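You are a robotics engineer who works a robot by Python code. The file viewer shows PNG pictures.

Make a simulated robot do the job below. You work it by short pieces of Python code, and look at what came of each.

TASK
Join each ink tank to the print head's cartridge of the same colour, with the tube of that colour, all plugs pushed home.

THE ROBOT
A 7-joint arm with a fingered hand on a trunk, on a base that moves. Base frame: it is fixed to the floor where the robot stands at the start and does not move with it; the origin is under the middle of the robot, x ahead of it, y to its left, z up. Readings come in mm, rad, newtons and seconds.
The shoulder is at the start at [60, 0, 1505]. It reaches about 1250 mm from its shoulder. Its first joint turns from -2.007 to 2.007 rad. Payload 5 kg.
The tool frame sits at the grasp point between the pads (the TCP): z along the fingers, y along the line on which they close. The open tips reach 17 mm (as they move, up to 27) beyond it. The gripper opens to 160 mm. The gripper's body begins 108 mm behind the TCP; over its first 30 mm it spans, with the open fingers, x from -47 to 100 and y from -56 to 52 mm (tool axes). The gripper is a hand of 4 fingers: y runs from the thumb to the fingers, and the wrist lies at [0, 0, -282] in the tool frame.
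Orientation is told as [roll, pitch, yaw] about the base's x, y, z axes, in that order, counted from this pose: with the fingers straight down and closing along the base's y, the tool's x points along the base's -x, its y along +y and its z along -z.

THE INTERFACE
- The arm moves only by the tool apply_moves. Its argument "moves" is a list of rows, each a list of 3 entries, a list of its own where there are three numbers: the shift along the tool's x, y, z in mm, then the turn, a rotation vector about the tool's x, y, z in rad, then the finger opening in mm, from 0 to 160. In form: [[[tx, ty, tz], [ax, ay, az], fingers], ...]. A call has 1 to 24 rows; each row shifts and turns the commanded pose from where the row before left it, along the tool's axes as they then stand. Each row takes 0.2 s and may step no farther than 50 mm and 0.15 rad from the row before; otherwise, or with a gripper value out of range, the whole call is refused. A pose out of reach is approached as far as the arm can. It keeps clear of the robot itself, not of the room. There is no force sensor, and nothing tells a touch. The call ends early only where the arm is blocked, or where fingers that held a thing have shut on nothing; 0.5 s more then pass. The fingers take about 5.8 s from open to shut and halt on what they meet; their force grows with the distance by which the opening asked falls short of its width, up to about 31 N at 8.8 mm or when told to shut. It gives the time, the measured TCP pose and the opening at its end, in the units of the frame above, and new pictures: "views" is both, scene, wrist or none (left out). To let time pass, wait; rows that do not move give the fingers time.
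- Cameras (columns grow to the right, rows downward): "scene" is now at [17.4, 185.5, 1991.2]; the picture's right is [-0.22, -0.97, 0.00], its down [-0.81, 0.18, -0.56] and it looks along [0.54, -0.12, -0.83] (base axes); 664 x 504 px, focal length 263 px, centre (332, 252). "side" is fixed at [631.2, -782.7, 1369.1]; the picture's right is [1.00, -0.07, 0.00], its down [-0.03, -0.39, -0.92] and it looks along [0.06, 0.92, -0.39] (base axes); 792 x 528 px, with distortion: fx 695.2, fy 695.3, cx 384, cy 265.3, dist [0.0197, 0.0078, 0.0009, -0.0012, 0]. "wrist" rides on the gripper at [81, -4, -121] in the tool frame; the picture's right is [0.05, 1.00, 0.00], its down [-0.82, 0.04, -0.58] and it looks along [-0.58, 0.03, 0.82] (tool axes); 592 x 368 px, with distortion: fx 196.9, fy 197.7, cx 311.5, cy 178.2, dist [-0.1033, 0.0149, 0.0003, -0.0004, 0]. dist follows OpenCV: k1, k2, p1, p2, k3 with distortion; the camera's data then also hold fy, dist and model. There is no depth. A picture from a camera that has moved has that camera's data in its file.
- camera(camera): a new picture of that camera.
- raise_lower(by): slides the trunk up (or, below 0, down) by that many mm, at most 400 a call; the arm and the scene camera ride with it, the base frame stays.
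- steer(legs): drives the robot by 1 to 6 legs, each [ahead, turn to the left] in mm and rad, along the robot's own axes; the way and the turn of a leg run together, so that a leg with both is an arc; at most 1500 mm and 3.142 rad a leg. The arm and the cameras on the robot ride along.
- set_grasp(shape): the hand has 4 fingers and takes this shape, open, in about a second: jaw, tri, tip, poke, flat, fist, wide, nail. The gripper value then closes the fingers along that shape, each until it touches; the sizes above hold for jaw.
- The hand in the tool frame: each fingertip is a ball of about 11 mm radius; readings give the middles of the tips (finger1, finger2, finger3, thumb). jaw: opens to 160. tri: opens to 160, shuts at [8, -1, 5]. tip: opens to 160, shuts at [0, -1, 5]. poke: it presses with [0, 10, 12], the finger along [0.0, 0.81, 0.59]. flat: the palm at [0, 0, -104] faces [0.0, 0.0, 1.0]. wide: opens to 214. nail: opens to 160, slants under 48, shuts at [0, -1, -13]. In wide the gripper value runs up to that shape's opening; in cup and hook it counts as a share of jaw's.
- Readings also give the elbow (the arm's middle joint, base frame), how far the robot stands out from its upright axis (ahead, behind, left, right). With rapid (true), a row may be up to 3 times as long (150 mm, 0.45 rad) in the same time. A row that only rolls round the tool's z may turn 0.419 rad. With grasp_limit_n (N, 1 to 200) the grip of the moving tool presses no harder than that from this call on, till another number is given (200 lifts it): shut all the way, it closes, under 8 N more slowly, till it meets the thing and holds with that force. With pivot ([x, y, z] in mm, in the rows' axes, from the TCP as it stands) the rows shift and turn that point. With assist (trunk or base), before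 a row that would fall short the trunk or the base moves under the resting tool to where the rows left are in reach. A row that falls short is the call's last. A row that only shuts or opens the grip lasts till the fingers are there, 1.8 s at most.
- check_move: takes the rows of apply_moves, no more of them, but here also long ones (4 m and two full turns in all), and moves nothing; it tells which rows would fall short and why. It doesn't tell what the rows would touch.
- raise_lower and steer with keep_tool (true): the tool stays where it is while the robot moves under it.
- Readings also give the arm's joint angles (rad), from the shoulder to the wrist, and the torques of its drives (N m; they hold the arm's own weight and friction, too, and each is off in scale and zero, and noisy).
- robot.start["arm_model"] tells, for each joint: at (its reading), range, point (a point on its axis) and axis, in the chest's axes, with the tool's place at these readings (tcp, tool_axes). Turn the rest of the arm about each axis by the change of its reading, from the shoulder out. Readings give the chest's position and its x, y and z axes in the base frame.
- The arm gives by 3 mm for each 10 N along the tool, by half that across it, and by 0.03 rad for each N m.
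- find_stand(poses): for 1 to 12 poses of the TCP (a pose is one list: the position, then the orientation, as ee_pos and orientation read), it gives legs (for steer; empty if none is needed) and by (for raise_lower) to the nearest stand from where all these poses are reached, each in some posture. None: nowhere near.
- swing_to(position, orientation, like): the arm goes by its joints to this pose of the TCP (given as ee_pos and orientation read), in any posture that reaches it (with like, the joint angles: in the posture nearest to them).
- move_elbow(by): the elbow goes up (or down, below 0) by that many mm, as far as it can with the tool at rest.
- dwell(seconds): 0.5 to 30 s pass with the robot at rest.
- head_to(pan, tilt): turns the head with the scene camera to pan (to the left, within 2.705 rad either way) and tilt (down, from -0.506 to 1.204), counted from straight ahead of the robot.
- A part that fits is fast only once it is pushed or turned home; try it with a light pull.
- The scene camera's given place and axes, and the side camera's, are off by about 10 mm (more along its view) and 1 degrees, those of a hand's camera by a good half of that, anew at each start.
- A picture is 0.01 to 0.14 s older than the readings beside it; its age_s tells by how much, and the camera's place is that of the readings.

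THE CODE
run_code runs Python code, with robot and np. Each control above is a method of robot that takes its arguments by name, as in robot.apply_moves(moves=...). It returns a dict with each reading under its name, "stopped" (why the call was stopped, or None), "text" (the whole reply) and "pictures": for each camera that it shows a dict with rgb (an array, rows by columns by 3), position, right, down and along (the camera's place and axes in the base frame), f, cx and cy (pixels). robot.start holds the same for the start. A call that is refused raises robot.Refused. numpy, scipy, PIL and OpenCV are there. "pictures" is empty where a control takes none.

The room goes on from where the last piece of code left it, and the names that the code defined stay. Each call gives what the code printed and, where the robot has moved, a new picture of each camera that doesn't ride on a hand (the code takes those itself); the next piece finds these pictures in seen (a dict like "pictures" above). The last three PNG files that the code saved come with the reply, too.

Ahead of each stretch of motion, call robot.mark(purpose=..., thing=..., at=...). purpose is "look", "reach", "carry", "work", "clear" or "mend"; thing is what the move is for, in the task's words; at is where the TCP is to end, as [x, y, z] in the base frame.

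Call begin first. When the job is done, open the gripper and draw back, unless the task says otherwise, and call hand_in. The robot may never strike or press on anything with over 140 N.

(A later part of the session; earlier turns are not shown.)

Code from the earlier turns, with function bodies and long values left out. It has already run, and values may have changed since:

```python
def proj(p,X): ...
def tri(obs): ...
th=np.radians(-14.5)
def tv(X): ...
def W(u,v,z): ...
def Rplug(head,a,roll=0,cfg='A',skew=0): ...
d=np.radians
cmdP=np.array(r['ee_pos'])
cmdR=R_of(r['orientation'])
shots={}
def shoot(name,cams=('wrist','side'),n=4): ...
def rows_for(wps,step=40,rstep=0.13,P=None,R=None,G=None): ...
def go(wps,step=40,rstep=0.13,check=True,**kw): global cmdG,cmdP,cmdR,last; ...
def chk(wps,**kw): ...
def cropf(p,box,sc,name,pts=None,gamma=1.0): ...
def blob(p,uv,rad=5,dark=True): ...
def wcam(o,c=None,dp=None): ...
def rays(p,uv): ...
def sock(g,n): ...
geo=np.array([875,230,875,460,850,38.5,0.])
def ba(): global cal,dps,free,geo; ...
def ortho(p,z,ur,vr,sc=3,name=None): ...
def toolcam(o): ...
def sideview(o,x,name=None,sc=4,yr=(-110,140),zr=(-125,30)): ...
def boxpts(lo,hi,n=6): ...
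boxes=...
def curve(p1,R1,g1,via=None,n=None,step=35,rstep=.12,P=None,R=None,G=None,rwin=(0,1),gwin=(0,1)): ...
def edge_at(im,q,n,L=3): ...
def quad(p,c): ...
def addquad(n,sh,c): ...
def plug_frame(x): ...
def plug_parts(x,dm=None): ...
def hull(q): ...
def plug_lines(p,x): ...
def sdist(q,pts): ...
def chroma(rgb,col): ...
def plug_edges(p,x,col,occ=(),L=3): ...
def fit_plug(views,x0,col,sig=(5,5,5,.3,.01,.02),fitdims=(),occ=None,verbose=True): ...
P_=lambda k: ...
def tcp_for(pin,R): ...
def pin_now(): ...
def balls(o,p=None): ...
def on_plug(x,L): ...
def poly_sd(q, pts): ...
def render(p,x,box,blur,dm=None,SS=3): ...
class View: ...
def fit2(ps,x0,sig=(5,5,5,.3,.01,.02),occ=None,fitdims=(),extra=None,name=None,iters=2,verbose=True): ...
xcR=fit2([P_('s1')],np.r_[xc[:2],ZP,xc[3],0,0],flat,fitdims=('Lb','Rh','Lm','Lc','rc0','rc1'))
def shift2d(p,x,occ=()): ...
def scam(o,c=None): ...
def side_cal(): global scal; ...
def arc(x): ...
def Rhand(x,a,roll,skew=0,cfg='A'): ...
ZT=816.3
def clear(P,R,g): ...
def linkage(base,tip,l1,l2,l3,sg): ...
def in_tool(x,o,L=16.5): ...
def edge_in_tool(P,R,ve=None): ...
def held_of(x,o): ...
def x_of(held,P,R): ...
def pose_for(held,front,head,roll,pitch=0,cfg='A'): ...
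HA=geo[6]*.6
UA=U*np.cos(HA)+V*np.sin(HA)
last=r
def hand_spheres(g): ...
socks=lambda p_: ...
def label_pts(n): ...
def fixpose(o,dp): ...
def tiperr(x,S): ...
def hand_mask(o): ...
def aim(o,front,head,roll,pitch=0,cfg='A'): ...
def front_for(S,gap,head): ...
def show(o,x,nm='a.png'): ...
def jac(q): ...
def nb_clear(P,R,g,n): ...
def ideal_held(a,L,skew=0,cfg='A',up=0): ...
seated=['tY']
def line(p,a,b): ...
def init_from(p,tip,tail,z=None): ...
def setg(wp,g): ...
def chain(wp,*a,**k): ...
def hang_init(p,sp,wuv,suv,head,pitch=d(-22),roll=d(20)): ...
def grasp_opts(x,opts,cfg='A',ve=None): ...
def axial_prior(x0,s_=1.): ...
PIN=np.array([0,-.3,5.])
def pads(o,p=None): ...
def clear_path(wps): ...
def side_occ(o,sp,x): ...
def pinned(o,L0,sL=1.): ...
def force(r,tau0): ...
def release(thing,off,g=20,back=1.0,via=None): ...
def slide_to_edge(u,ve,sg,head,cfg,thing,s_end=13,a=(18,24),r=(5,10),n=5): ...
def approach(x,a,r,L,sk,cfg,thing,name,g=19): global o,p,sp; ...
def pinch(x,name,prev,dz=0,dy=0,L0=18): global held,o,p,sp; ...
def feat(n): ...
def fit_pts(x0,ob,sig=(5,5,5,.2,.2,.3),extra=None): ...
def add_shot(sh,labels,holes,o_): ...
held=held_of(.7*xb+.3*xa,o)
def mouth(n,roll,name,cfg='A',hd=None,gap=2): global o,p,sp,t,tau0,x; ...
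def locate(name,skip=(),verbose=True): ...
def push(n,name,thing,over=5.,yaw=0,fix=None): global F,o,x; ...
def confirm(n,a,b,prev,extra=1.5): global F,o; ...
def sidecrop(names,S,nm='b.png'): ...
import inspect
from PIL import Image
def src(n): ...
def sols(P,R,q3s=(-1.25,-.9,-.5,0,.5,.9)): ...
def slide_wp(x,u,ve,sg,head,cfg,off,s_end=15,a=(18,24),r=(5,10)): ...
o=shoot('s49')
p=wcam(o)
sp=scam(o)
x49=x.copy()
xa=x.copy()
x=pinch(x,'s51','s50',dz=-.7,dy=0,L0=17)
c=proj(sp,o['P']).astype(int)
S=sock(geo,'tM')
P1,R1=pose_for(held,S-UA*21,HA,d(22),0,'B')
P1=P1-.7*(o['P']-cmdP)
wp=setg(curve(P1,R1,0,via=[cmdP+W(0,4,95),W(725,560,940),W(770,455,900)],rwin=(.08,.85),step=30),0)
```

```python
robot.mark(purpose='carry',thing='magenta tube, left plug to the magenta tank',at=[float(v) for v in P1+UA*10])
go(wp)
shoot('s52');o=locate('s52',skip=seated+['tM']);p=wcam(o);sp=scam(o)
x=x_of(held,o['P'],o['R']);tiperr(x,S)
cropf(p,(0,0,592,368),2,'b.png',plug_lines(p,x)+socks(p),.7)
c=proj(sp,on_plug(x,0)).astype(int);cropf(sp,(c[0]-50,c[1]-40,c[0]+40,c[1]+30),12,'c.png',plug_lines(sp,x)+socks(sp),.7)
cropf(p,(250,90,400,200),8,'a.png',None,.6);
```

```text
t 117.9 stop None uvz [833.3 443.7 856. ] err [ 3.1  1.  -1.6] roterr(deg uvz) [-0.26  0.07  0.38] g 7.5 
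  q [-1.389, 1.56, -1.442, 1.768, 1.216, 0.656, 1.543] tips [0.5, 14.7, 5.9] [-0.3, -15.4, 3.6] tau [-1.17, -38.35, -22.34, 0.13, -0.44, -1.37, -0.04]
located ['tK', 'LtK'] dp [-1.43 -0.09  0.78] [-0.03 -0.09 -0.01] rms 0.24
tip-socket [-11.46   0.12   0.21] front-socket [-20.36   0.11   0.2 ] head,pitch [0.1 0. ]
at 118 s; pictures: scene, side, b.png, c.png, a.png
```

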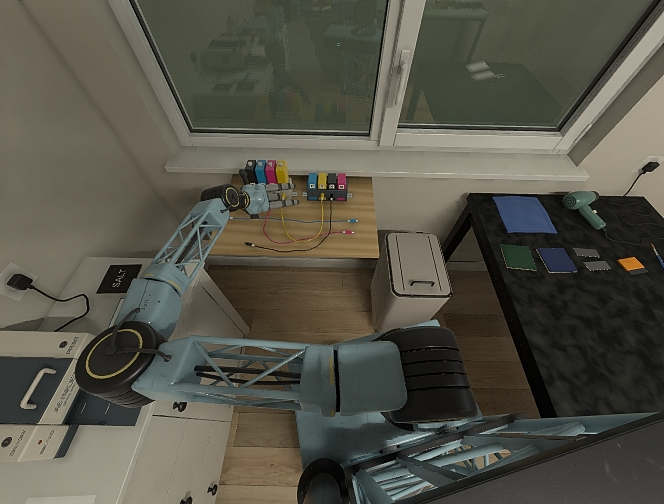

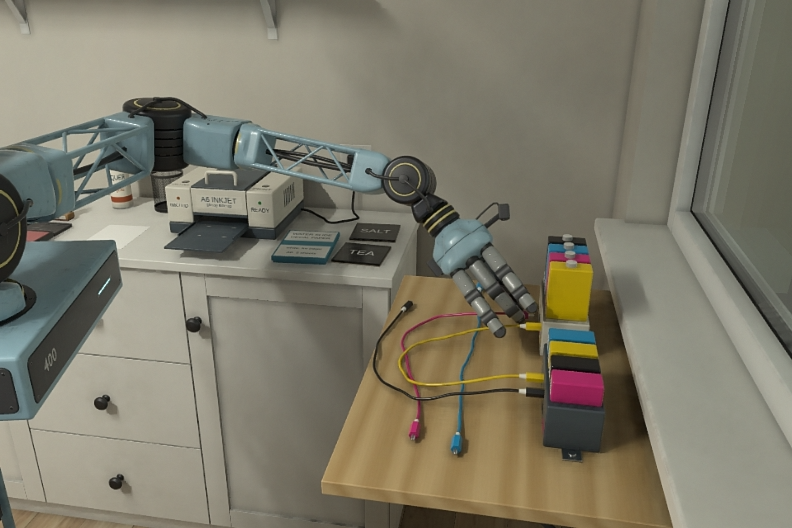

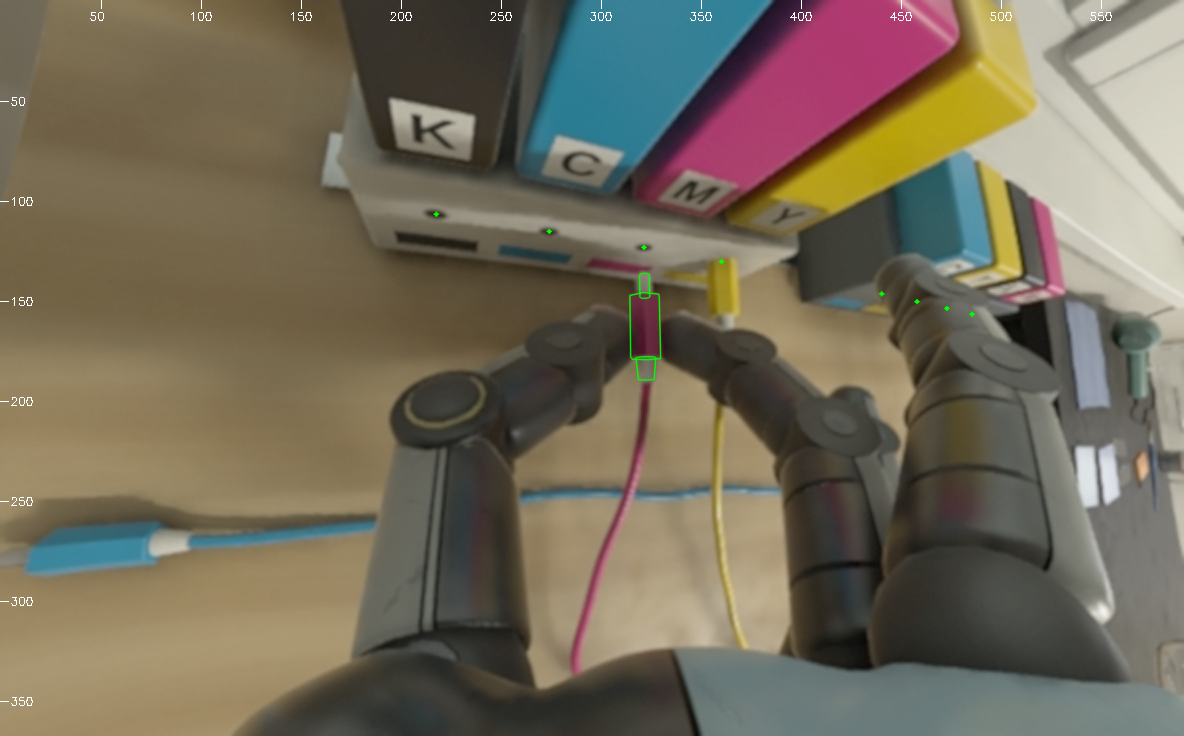

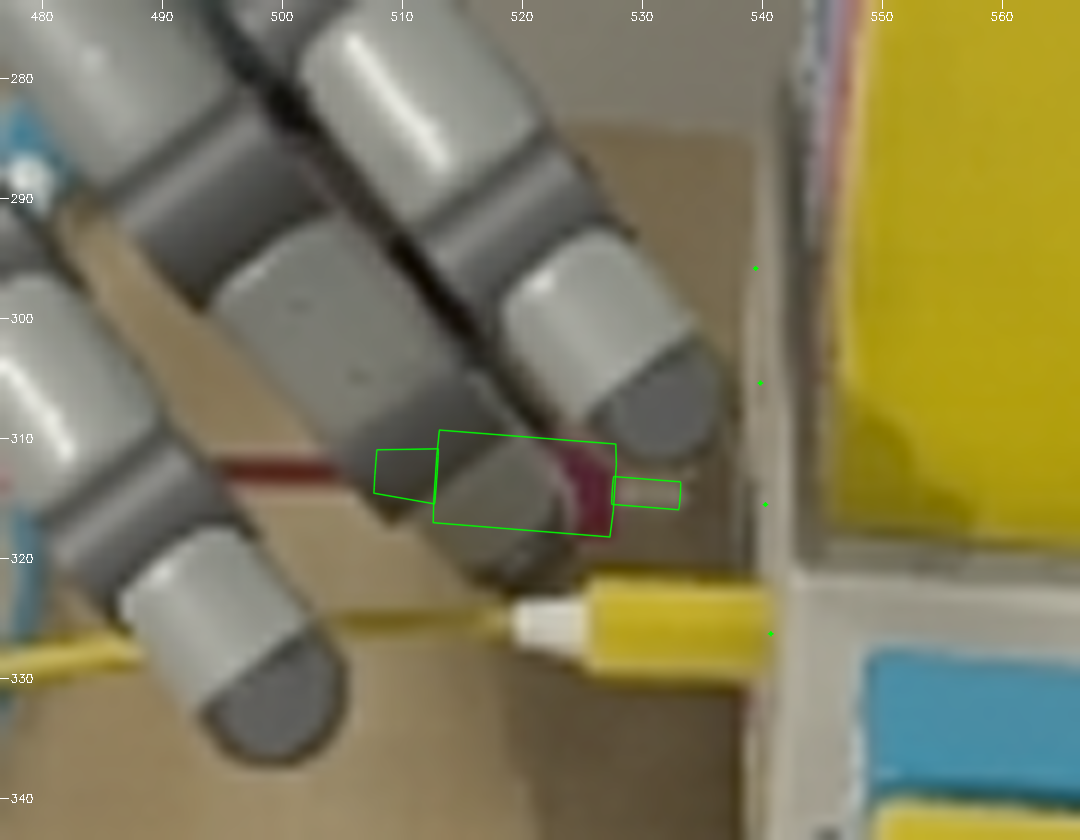

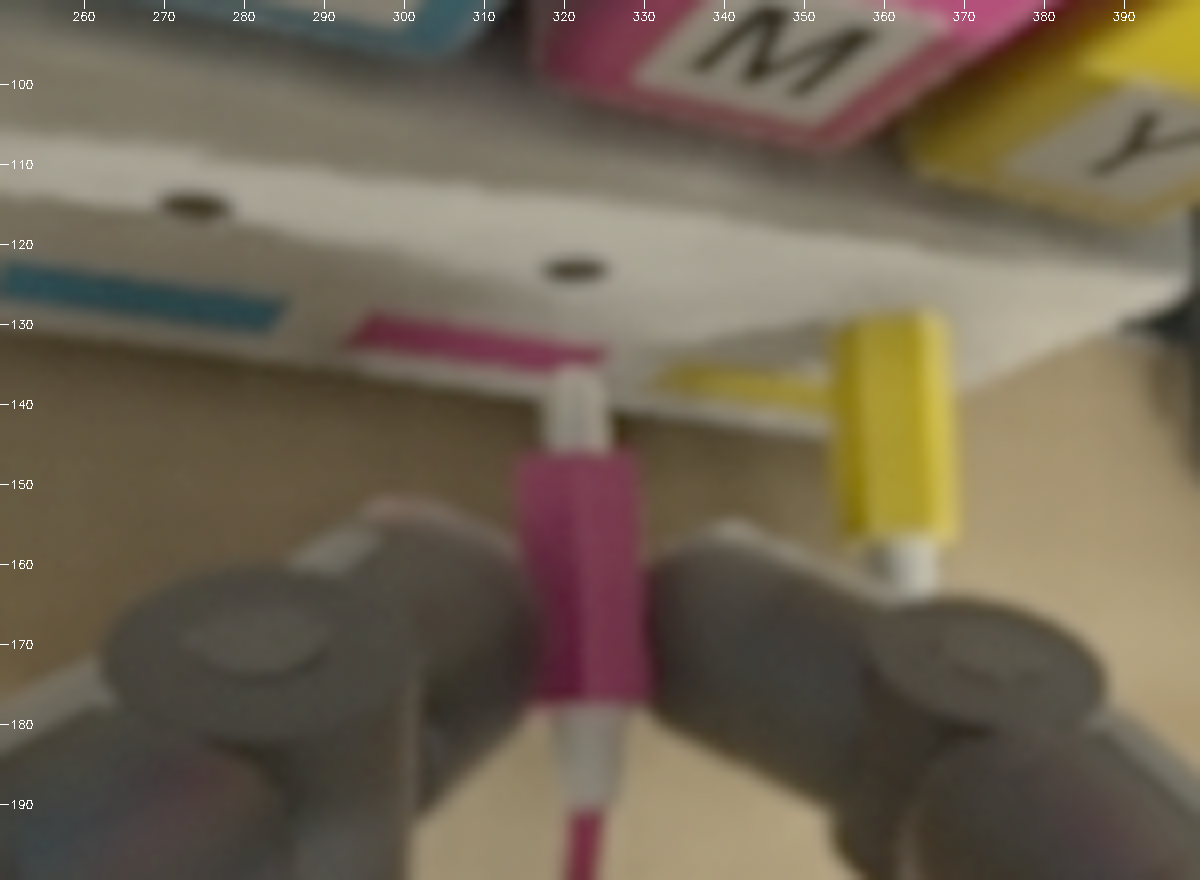

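```python
s_=inspect.getsource(locate).replace('dv@U<.22*D','dv@U<.13*D').replace("if ok(uv,3):","if ok(uv,3) and dv@U>.2*D:").replace("def locate(","def locate(")
exec(s_)
o=locate('s52',skip=seated);p=wcam(o);sp=scam(o)
for n in ('tK','tC','tM'): print(n,proj(p,sock(geo,n)),blob(p,proj(p,sock(geo,n)),5))
x0=x_of(held,o['P'],o['R'])
x=fit2([p,sp],x0,(3,3,3,.05,.05,.3),occ=[pads(o),side_occ(o,sp,x0)],extra=pinned(o,17,2),name='a.png');in_tool(x,o);tiperr(x,S)
print('elbow',last['elbow'],tv(np.array(last['elbow'])))
sc_=seen['scene']
for nm,a_,b_ in [('cabinet corner',(202,260),(419,214))]: print(nm,tv(tri([(sc_,a_),(sp,b_)])[0]))
cropf(sc_,(0,240,240,460),5,'b.png',None,.8);
```

```text
located ['tM', 'tK', 'LtK'] dp [-1.39 -0.2   0.96] [-0.12 -0.13  0.04] rms 0.21
tK [217.6   106.596] [217.205 106.75 ]
tC [274.038 115.289] [273.75  116.705]
tM [321.286 123.351] [321.213 123.466]
uvz [852.15 441.57 855.61] hpr [ 0.6  0.8 -3.1] [] sd [0.18 0.18 0.27] [0.8 1.3 2.4] rms 5.08
L 16.9  axis offset: y 1.4 up 1.4  tilt 42.1 skew 3.2
tip-socket [-11.25  -0.37   0.59] front-socket [-20.15  -0.46   0.47] head,pitch [0.6 0.8]
elbow [315.2, 482.3, 1103.8] [ 184.402  545.857 1103.8  ]
cabinet corner [588.69  681.296 887.647]
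at 118 s; pictures: a.png, b.png
```

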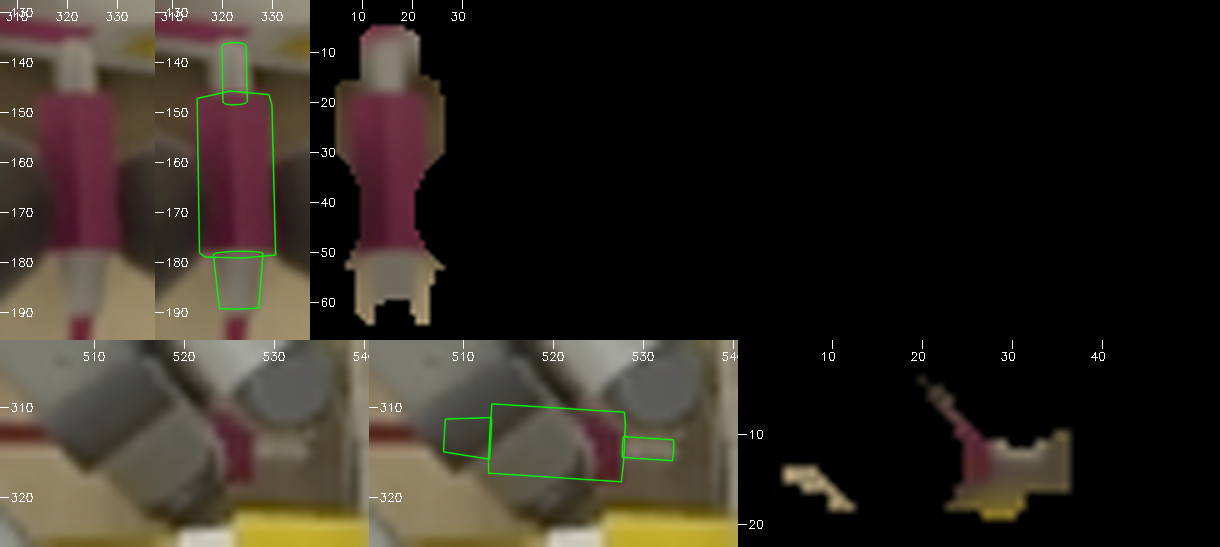

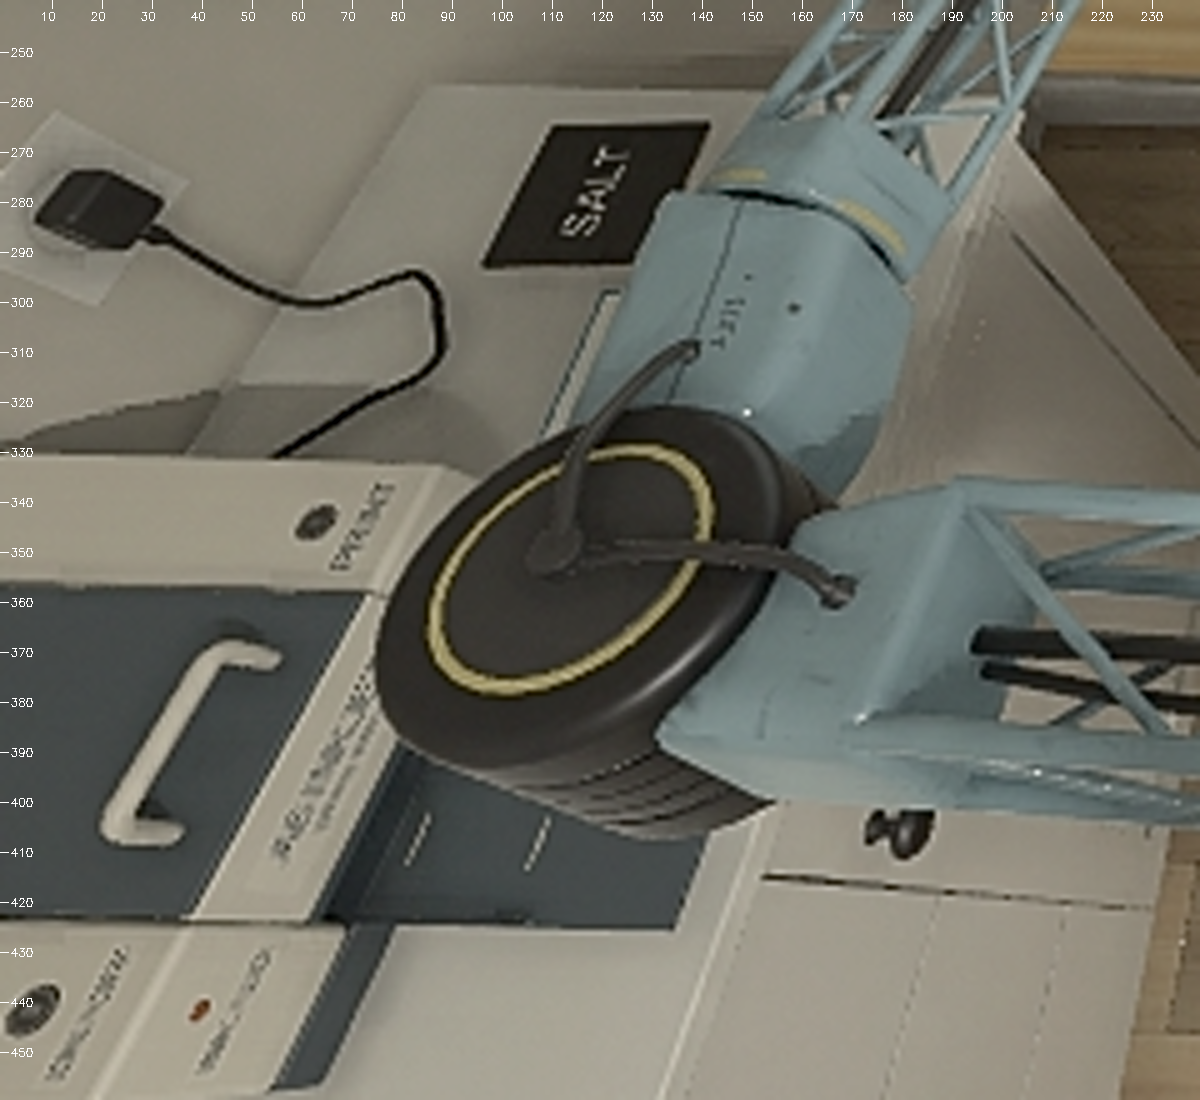

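```python
boxes['cabinet']=([-300,675,0],[595,1200,890])
xm=(x+x0)/2;xm[5]=x0[5];held=held_of(xm,o)
def show(o,x,nm='a.png'):
    p=wcam(o);sp=scam(o);c=proj(sp,on_plug(x,0)).astype(int);w=proj(p,on_plug(x,0)).astype(int)
    a=[cropf(p,(w[0]-25,w[1]-25,w[0]+25,w[1]+35),10,None,l,.6) for l in (None,plug_lines(p,x)+socks(p))]
    b=[cropf(sp,(c[0]-28,c[1]-25,c[0]+22,c[1]+20),10,None,l,.6) for l in (None,plug_lines(sp,x)+socks(sp))]
    Image.fromarray(np.vstack([np.hstack(a),np.hstack(b)])).save(nm)
mouth('tM',22,'s53','B')
```

```text
[ 9.364  0.493 -0.282]
t 119.1 stop None uvz [842.1 444.2 856.2] err [ 2.6  1.1 -1.1] roterr(deg uvz) [-0.28  0.07  0.12] g 7.5 
  q [-1.367, 1.562, -1.447, 1.74, 1.203, 0.674, 1.564] tips [0.5, 14.7, 5.9] [-0.3, -15.4, 3.6] tau [-1.8, -38.81, -22.57, -0.53, -0.6, -1.25, 0.06]
located ['LtC', 'LtK'] dp [-1.11 -0.16  0.32] [ 0.19 -0.34 -0.05] rms 0.24
tip-socket [-2.24 -0.09 -0.06] front-socket [-11.14   0.02  -0.1 ] head,pitch [-0.7  0.2]
{'tankholder': (3.3, 'thumb2')} {'tY': (5.0, 'fing2'), 'hY': (84.9, 'idle-'), 'hK': (122.0, 'idle-')} [[29.2, 93.6, 4.7], [0.5, 14.7, 5.9], [-29.6, 94.8, 3.9], [-0.3, -15.4, 3.6]]
at 119 s; pictures: scene, side, a.png
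```

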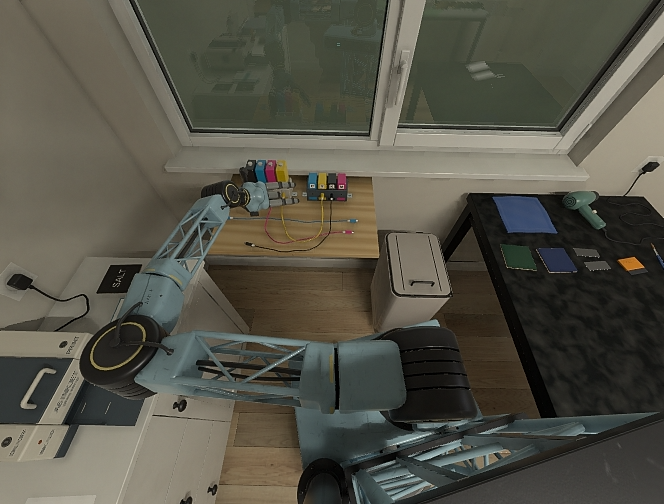

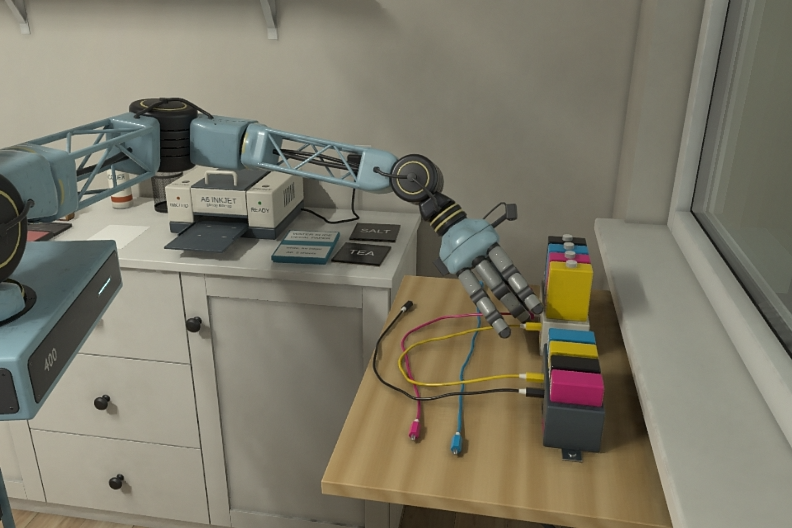

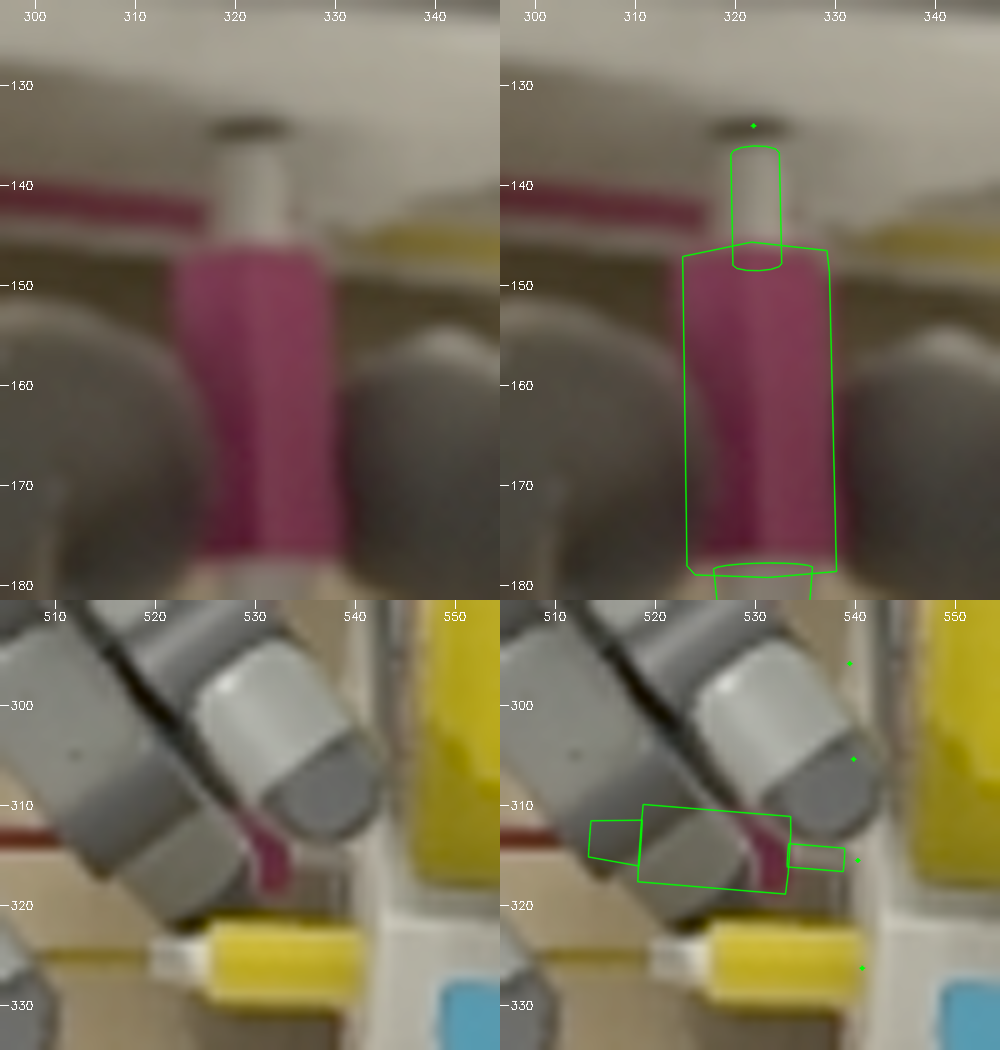

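```python
push('tM','s54','magenta tube, plug into the magenta tank',over=5)
```

```text
t 120.7 stop None uvz [853.2 444.1 855.5] err [-2.5  0.9 -1.9] roterr(deg uvz) [-0.3   0.   -0.09] g 7.6 
  q [-1.34, 1.562, -1.447, 1.71, 1.194, 0.677, 1.573] tips [0.5, 14.7, 5.9] [0.5, -14.2, 2.7] tau [2.1, -38.2, -25.29, -2.39, -0.27, -3.9, -0.02]
force on world uvz [12.8  1.1 -0.7]
located ['tK', 'LtK'] dp [-0.8  -0.08  2.16] [ 0.   -0.11 -0.02] rms 0.21
tip-socket [ 9.14 -0.23  1.01] front-socket [ 0.24 -0.1   1.  ] head,pitch [-0.8  0. ]
at 121 s; pictures: scene, side, a.png, b.png
```

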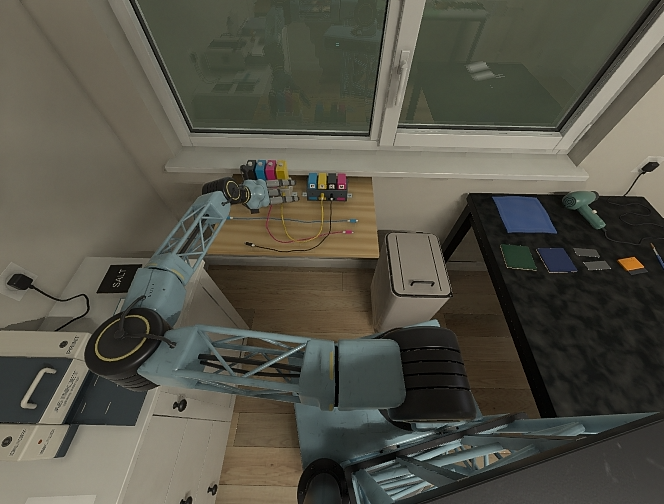

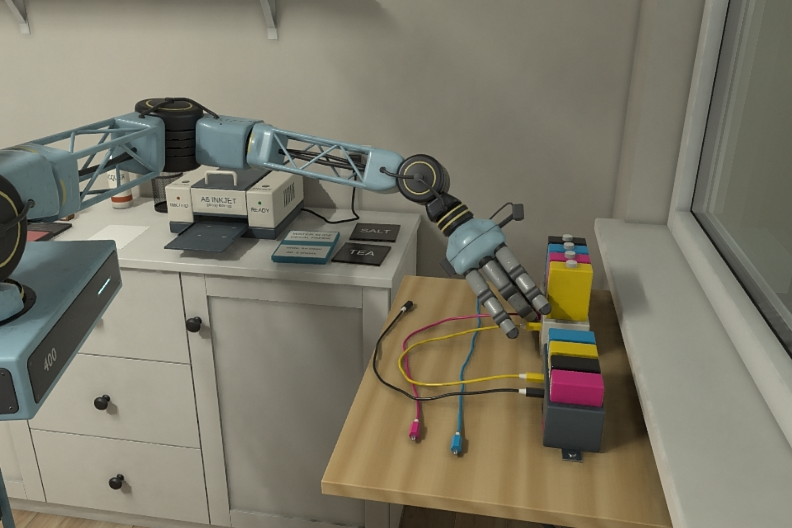

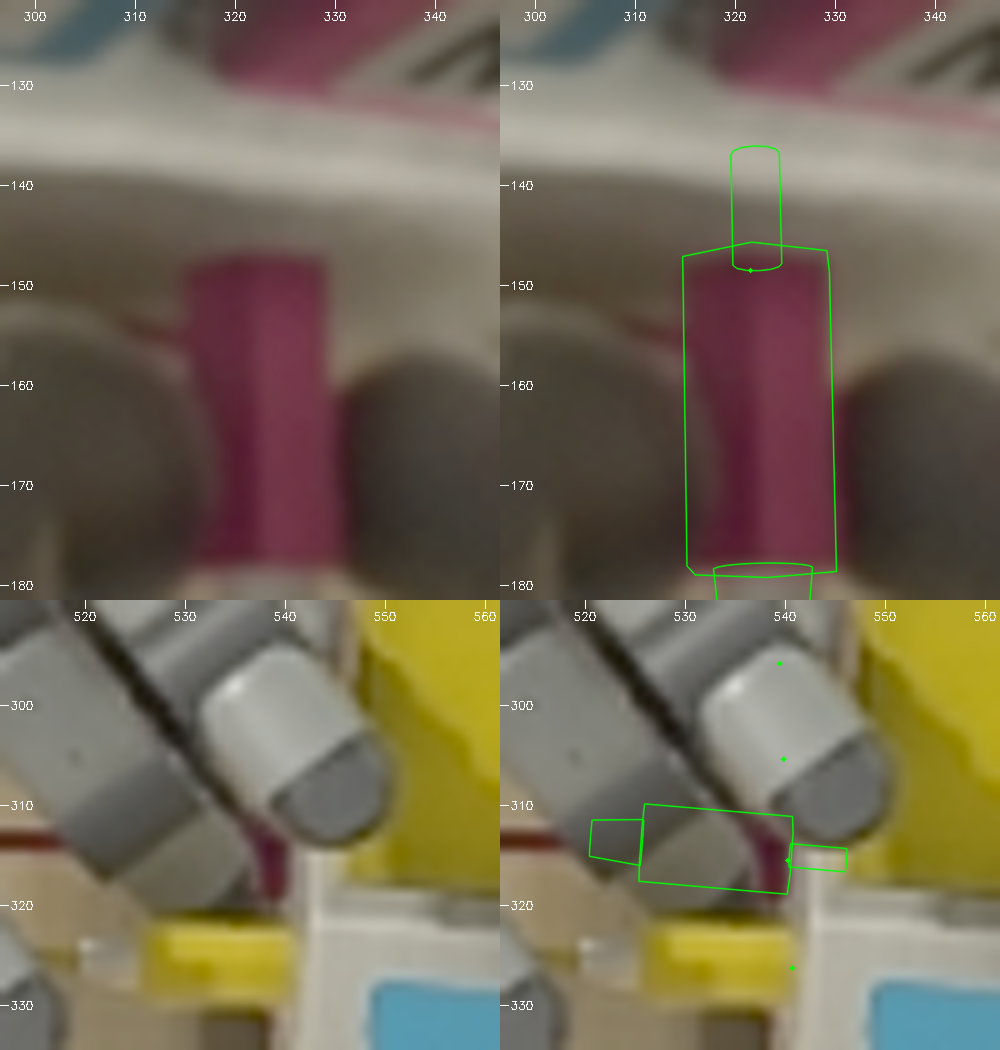

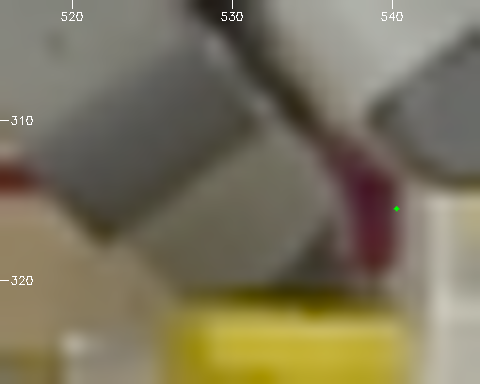

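```python
confirm('tM','s55','s56','s54',extra=1.2)
Image.fromarray(np.hstack([cropf(shots[k]['wrist'],(295,120,375,185),6,None,None,.6) for k in ('s54','s55','s56')])).save('a.png')
```

```text
t 121.2 stop None uvz [853.3 444.  855.6] err [-3.6  0.9 -1.8] roterr(deg uvz) [-0.22  0.03  0.04] g 7.9 
  q [-1.34, 1.56, -1.447, 1.71, 1.194, 0.677, 1.571] tips [0.5, 14.7, 5.9] [0.5, -14.2, 2.7] tau [5.3, -39.08, -26.46, -2.28, -0.56, -4.66, 0.02]
force on world uvz [16.5 -0.4  0. ]
located ['tK', 'LtK'] dp [-0.68 -0.05  2.  ] [-0.02 -0.1  -0.02] rms 0.22
tip-socket [ 9.39 -0.2   0.93] front-socket [ 0.49 -0.09  0.93] head,pitch [-0.7  0. ]
t 122.1 stop None uvz [852.7 443.6 856.7] err [ 4.5  0.5 -0.7] roterr(deg uvz) [-0.24 -0.22  0.08] g 7.7 
  q [-1.346, 1.557, -1.443, 1.721, 1.196, 0.667, 1.567] tips [0.5, 14.7, 5.9] [-0.3, -15.3, 2.4] tau [-2.33, -37.92, -21.54, 1.18, -0.92, -0.03, 0.08]
force on world uvz [-4.9 -1.9 -0.2]
located ['tK', 'LtK'] dp [-1.26 -0.4   1.19] [ 0.02 -0.14 -0.01] rms 0.18
tip-socket [ 8.19 -0.9   1.36] front-socket [-0.71 -0.8   1.31] head,pitch [-0.7  0.3]
at 122 s; pictures: scene, side, b.png, a.png
```

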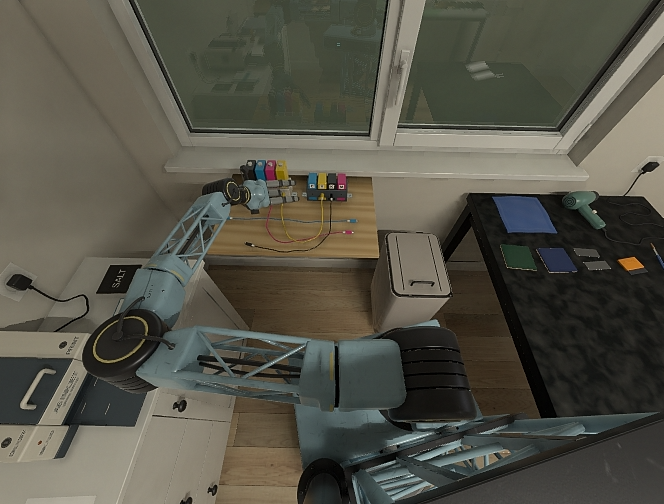

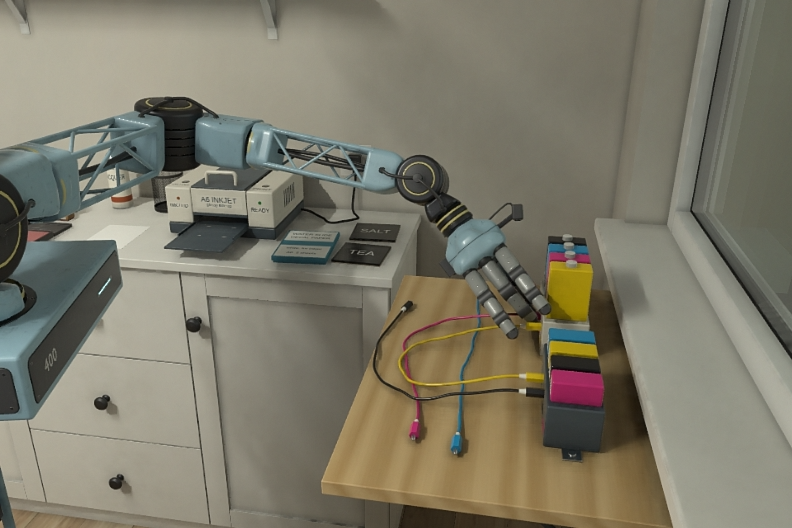

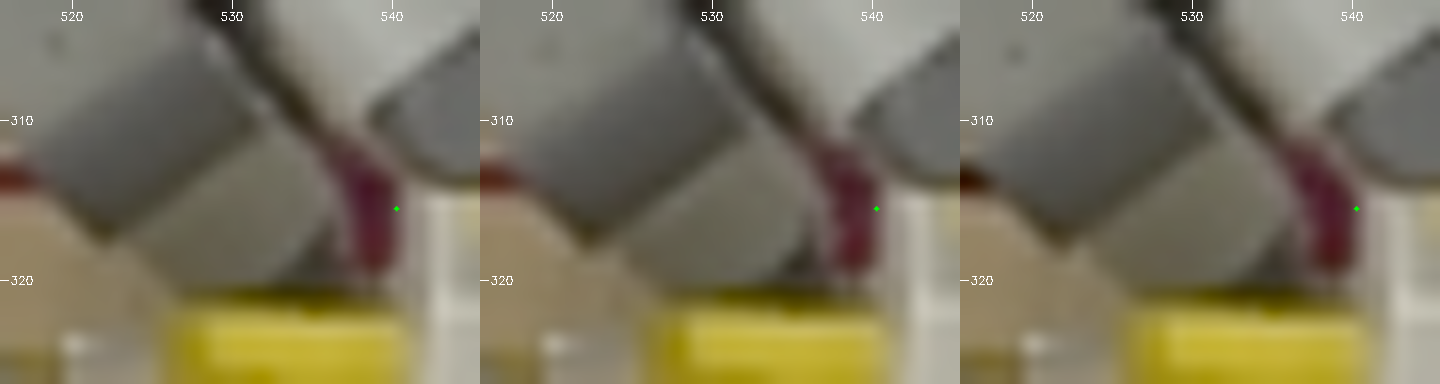

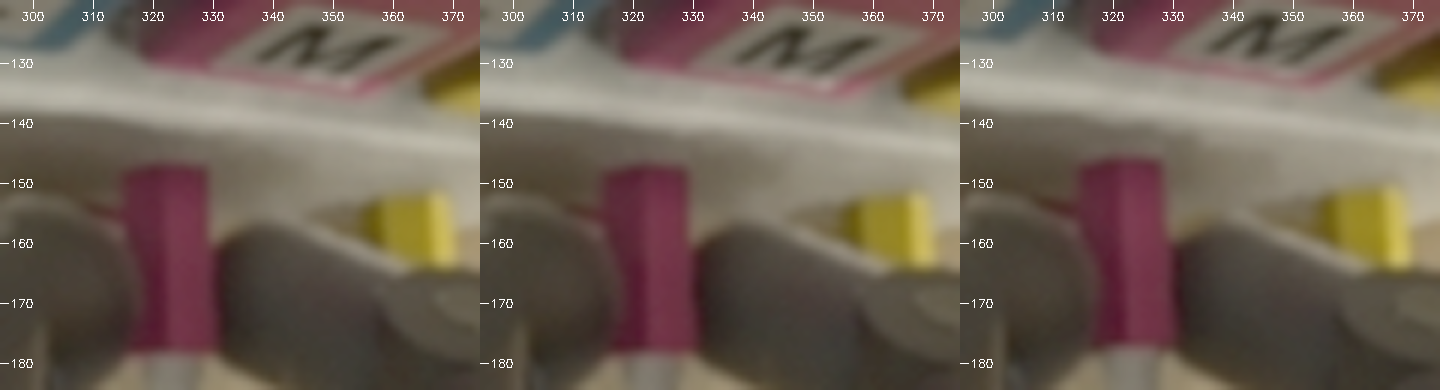

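```python
seated.append('tM')
sp=scam(shots['s56'])
cropf(sp,(395,400,480,465),12,'a.png',plug_lines(sp,xcR),.8)
P0=cmdP+UA*1.6
w0=[(P0,cmdR,0)]+chain([(P0,cmdR,18)],P0+W(-34,14,48),cmdR,18,via=[P0+W(-9,8,22)],step=20)
c1=on_plug(xcR,33.5);c1[2]=ZT+14;R1=Rplug(th+xcR[3],d(14),d(4),'B');Pst=tcp_for(c1+W(0,2,14),R1)+W(-1,-.7,1)
w1=setg(curve(Pst,R1,14,via=[W(790,440,950),W(765,200,950),W(763,152,900)],rwin=(0.05,.9),step=38,P=w0[-1][0],R=w0[-1][1]),14)
clear_path(w0);clear_path(w0+w1)
rows,_=rows_for([w0[-1]]+w1,step=500,rstep=3);print(len(rows),robot.check_move(moves=rows)['text'])
S=sock(geo,'hC')
for a_,L_,sk_ in [(43,17,0),(43,17,4),(46,17,4),(38,17,4),(46,17,7)]:
    h_=ideal_held(d(a_),L_,d(sk_),'B')
    for ro in (22,28,32,36):
        P_1,R_1=pose_for(h_,S,HA,d(ro),0,'B');print(a_,L_,sk_,ro,{k:v for k,v in clear(P_1,R_1,0).items() if v[0]<15},nb_clear(P_1,R_1,0,'hY'),nb_clear(P_1,R_1,19,'tY'))
```

```text
{'tankholder': (5.4, 'thumb2', '2/12'), 'tanks': (12.6, 'idle+', '1/12'), 'table': (17.6, 'thumb2', '2/12'), 'tY': (2.1, 'fing2', '2/12'), 'tM': (-1.9, 'thumb2', '1/12')}
{'tankholder': (5.4, 'thumb2', '2/72'), 'tanks': (12.6, 'idle+', '1/72'), 'table': (15.8, 'thumb2', '72/72'), 'tY': (2.1, 'fing2', '2/72'), 'tM': (-1.9, 'thumb2', '1/72')}
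22 every row is in reach
fingertips at the last pose, as now bent (base frame): [[680.0, -50.0, 859.0], [764.0, -41.0, 845.0], [693.0, 7.0, 845.0], [792.0, -48.0, 846.0]]
43 17 0 22 {'head': (4.4, 'thumb2'), 'carts': (-7.6, 'idle+')} (5.7, 'fing2') (32.3, 'knuckle')
43 17 0 28 {'head': (4.4, 'thumb2'), 'carts': (0.5, 'idle+')} (7.9, 'fing2') (28.6, 'knuckle')
43 17 0 32 {'head': (4.4, 'thumb2'), 'carts': (5.5, 'idle+')} (9.1, 'fing2') (27.1, 'knuckle')
43 17 0 36 {'head': (4.4, 'thumb2'), 'carts': (10.2, 'idle+')} (10.2, 'fing2') (26.5, 'knuckle')
43 17 4 22 {'head': (3.2, 'thumb2'), 'carts': (-2.6, 'idle+')} (5.9, 'fing2') (30.0, 'knuckle')
43 17 4 28 {'head': (3.2, 'thumb2'), 'carts': (3.1, 'idle+')} (8.0, 'fing2') (26.5, 'knuckle')
43 17 4 32 {'head': (3.2, 'thumb2'), 'carts': (7.6, 'idle+')} (9.2, 'fing2') (25.1, 'knuckle')
43 17 4 36 {'head': (3.2, 'thumb2'), 'carts': (12.1, 'idle+')} (10.2, 'fing2') (24.8, 'knuckle')
46 17 4 22 {'head': (3.2, 'thumb2'), 'carts': (-1.2, 'idle+')} (5.7, 'fing2') (30.0, 'knuckle')
46 17 4 28 {'head': (3.2, 'thumb2'), 'carts': (4.5, 'idle+')} (7.9, 'fing2') (26.8, 'knuckle')
46 17 4 32 {'head': (3.2, 'thumb2'), 'carts': (8.9, 'idle+')} (9.1, 'fing2') (25.8, 'knuckle')
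46 17 4 36 {'head': (3.2, 'thumb2'), 'carts': (13.3, 'idle+')} (10.2, 'fing2') (25.8, 'knuckle')
38 17 4 22 {'head': (3.2, 'thumb2'), 'carts': (-4.8, 'idle+')} (6.1, 'fing2') (30.0, 'knuckle')
38 17 4 28 {'head': (3.2, 'thumb2'), 'carts': (0.8, 'idle+')} (8.1, 'fing2') (26.0, 'knuckle')
38 17 4 32 {'tanks': (14.3, 'cam'), 'head': (3.2, 'thumb2'), 'carts': (5.5, 'idle+')} (9.3, 'fing2') (24.2, 'knuckle')
38 17 4 36 {'tanks': (11.8, 'cam'), 'head': (3.2, 'thumb2'), 'carts': (10.2, 'idle+')} (10.2, 'fing2') (23.4, 'knuckle')
46 17 7 22 {'head': (2.4, 'thumb2'), 'carts': (3.6, 'idle+')} (5.9, 'fing2') (28.3, 'knuckle')
46 17 7 28 {'head': (2.4, 'thumb2'), 'carts': (8.0, 'idle+')} (8.0, 'fing2') (25.3, 'knuckle')
46 17 7 32 {'head': (2.4, 'thumb2'), 'carts': (11.8, 'idle+')} (9.2, 'fing2') (24.4, 'knuckle')
46 17 7 36 {'head': (2.4, 'thumb2')} (10.3, 'fing2') (24.6, 'knuckle')
at 122 s; pictures: scene, side, a.png
```

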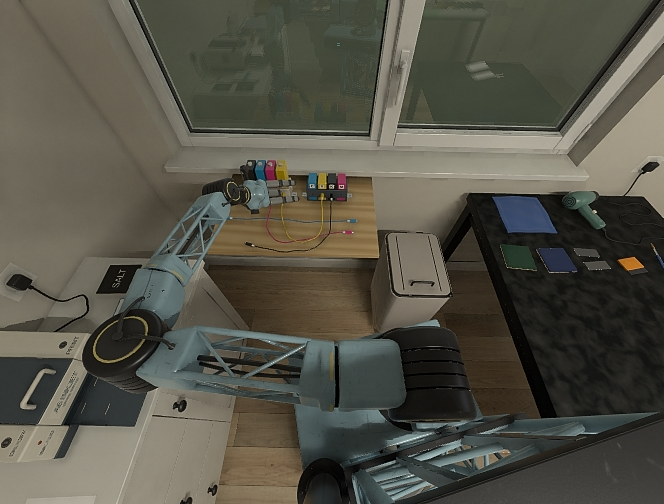

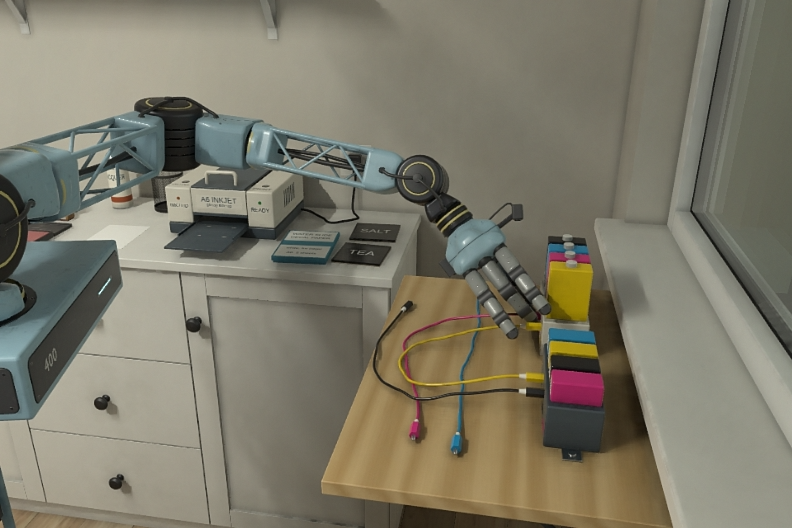

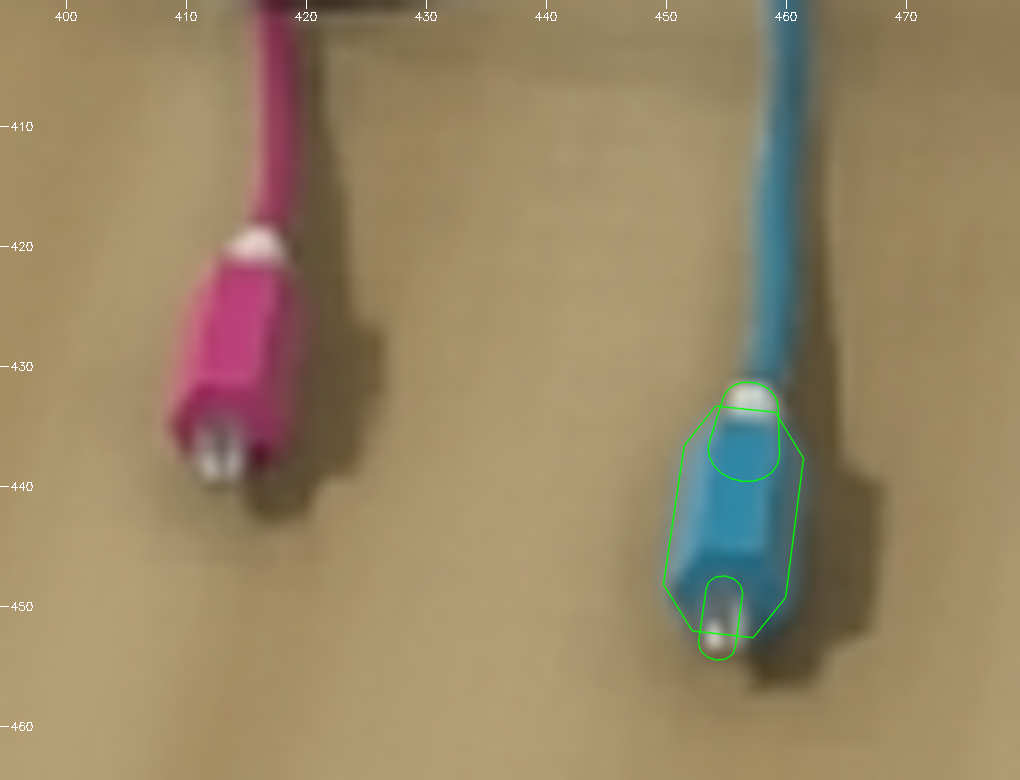

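```python
robot.mark(purpose='clear',thing='magenta tube, plug in the magenta tank',at=[float(v) for v in w0[-1][0]]);go(w0)
robot.mark(purpose='reach',thing='cyan tube, right plug',at=[float(v) for v in tcp_for(c1,R1)]);go(w1)
o=shoot('s57');p=wcam(o);sp=scam(o)
xcR2=fit2([p],xcR,(5,5,.3,.3,.01,.02),occ=[balls(o)],name='a.png')
cropf(p,(0,0,592,368),2,'b.png',plug_lines(p,xcR),.7)
c=proj(sp,o['P']).astype(int);cropf(sp,(c[0]-60,c[1]-40,c[0]+50,c[1]+50),9,'c.png',balls(o,sp)+plug_lines(sp,xcR2),.7);print(last['elbow'])
```

```text
t 124.6 stop None uvz [817.2 459.1 905. ] err [ 1.4  2.  -0.4] roterr(deg uvz) [-0.13 -0.13  0.3 ] g 19.3 
  q [-1.422, 1.52, -1.503, 1.766, 1.147, 0.728, 1.581] tips [-0.4, 18.6, 6.1] [0.2, -20.1, 2.9] tau [-1.57, -37.55, -22.86, -0.85, -0.71, -1.13, 0.04]
t 129.1 stop None uvz [763.3 153.2 848.4] err [ 1.4  0.8 -1.8] roterr(deg uvz) [-0.01 -0.11  0.26] g 13.4 
  q [-0.922, 1.417, -1.484, 1.887, 1.215, 1.339, 2.471] tips [0.1, 17.0, 5.5] [0.3, -20.3, 3.9] tau [-1.22, -35.79, -21.13, -1.99, -0.51, 0.0, -0.05]
uvz [763.26 115.75 822.02] hpr [-89.6  -0.3  -2.7] [] sd [0.06 0.09 0.28] [0.2 0.5 0.8] rms 5.71
[511.3, 365.7, 1178.3]
at 129 s; pictures: scene, side, a.png, b.png, c.png
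```

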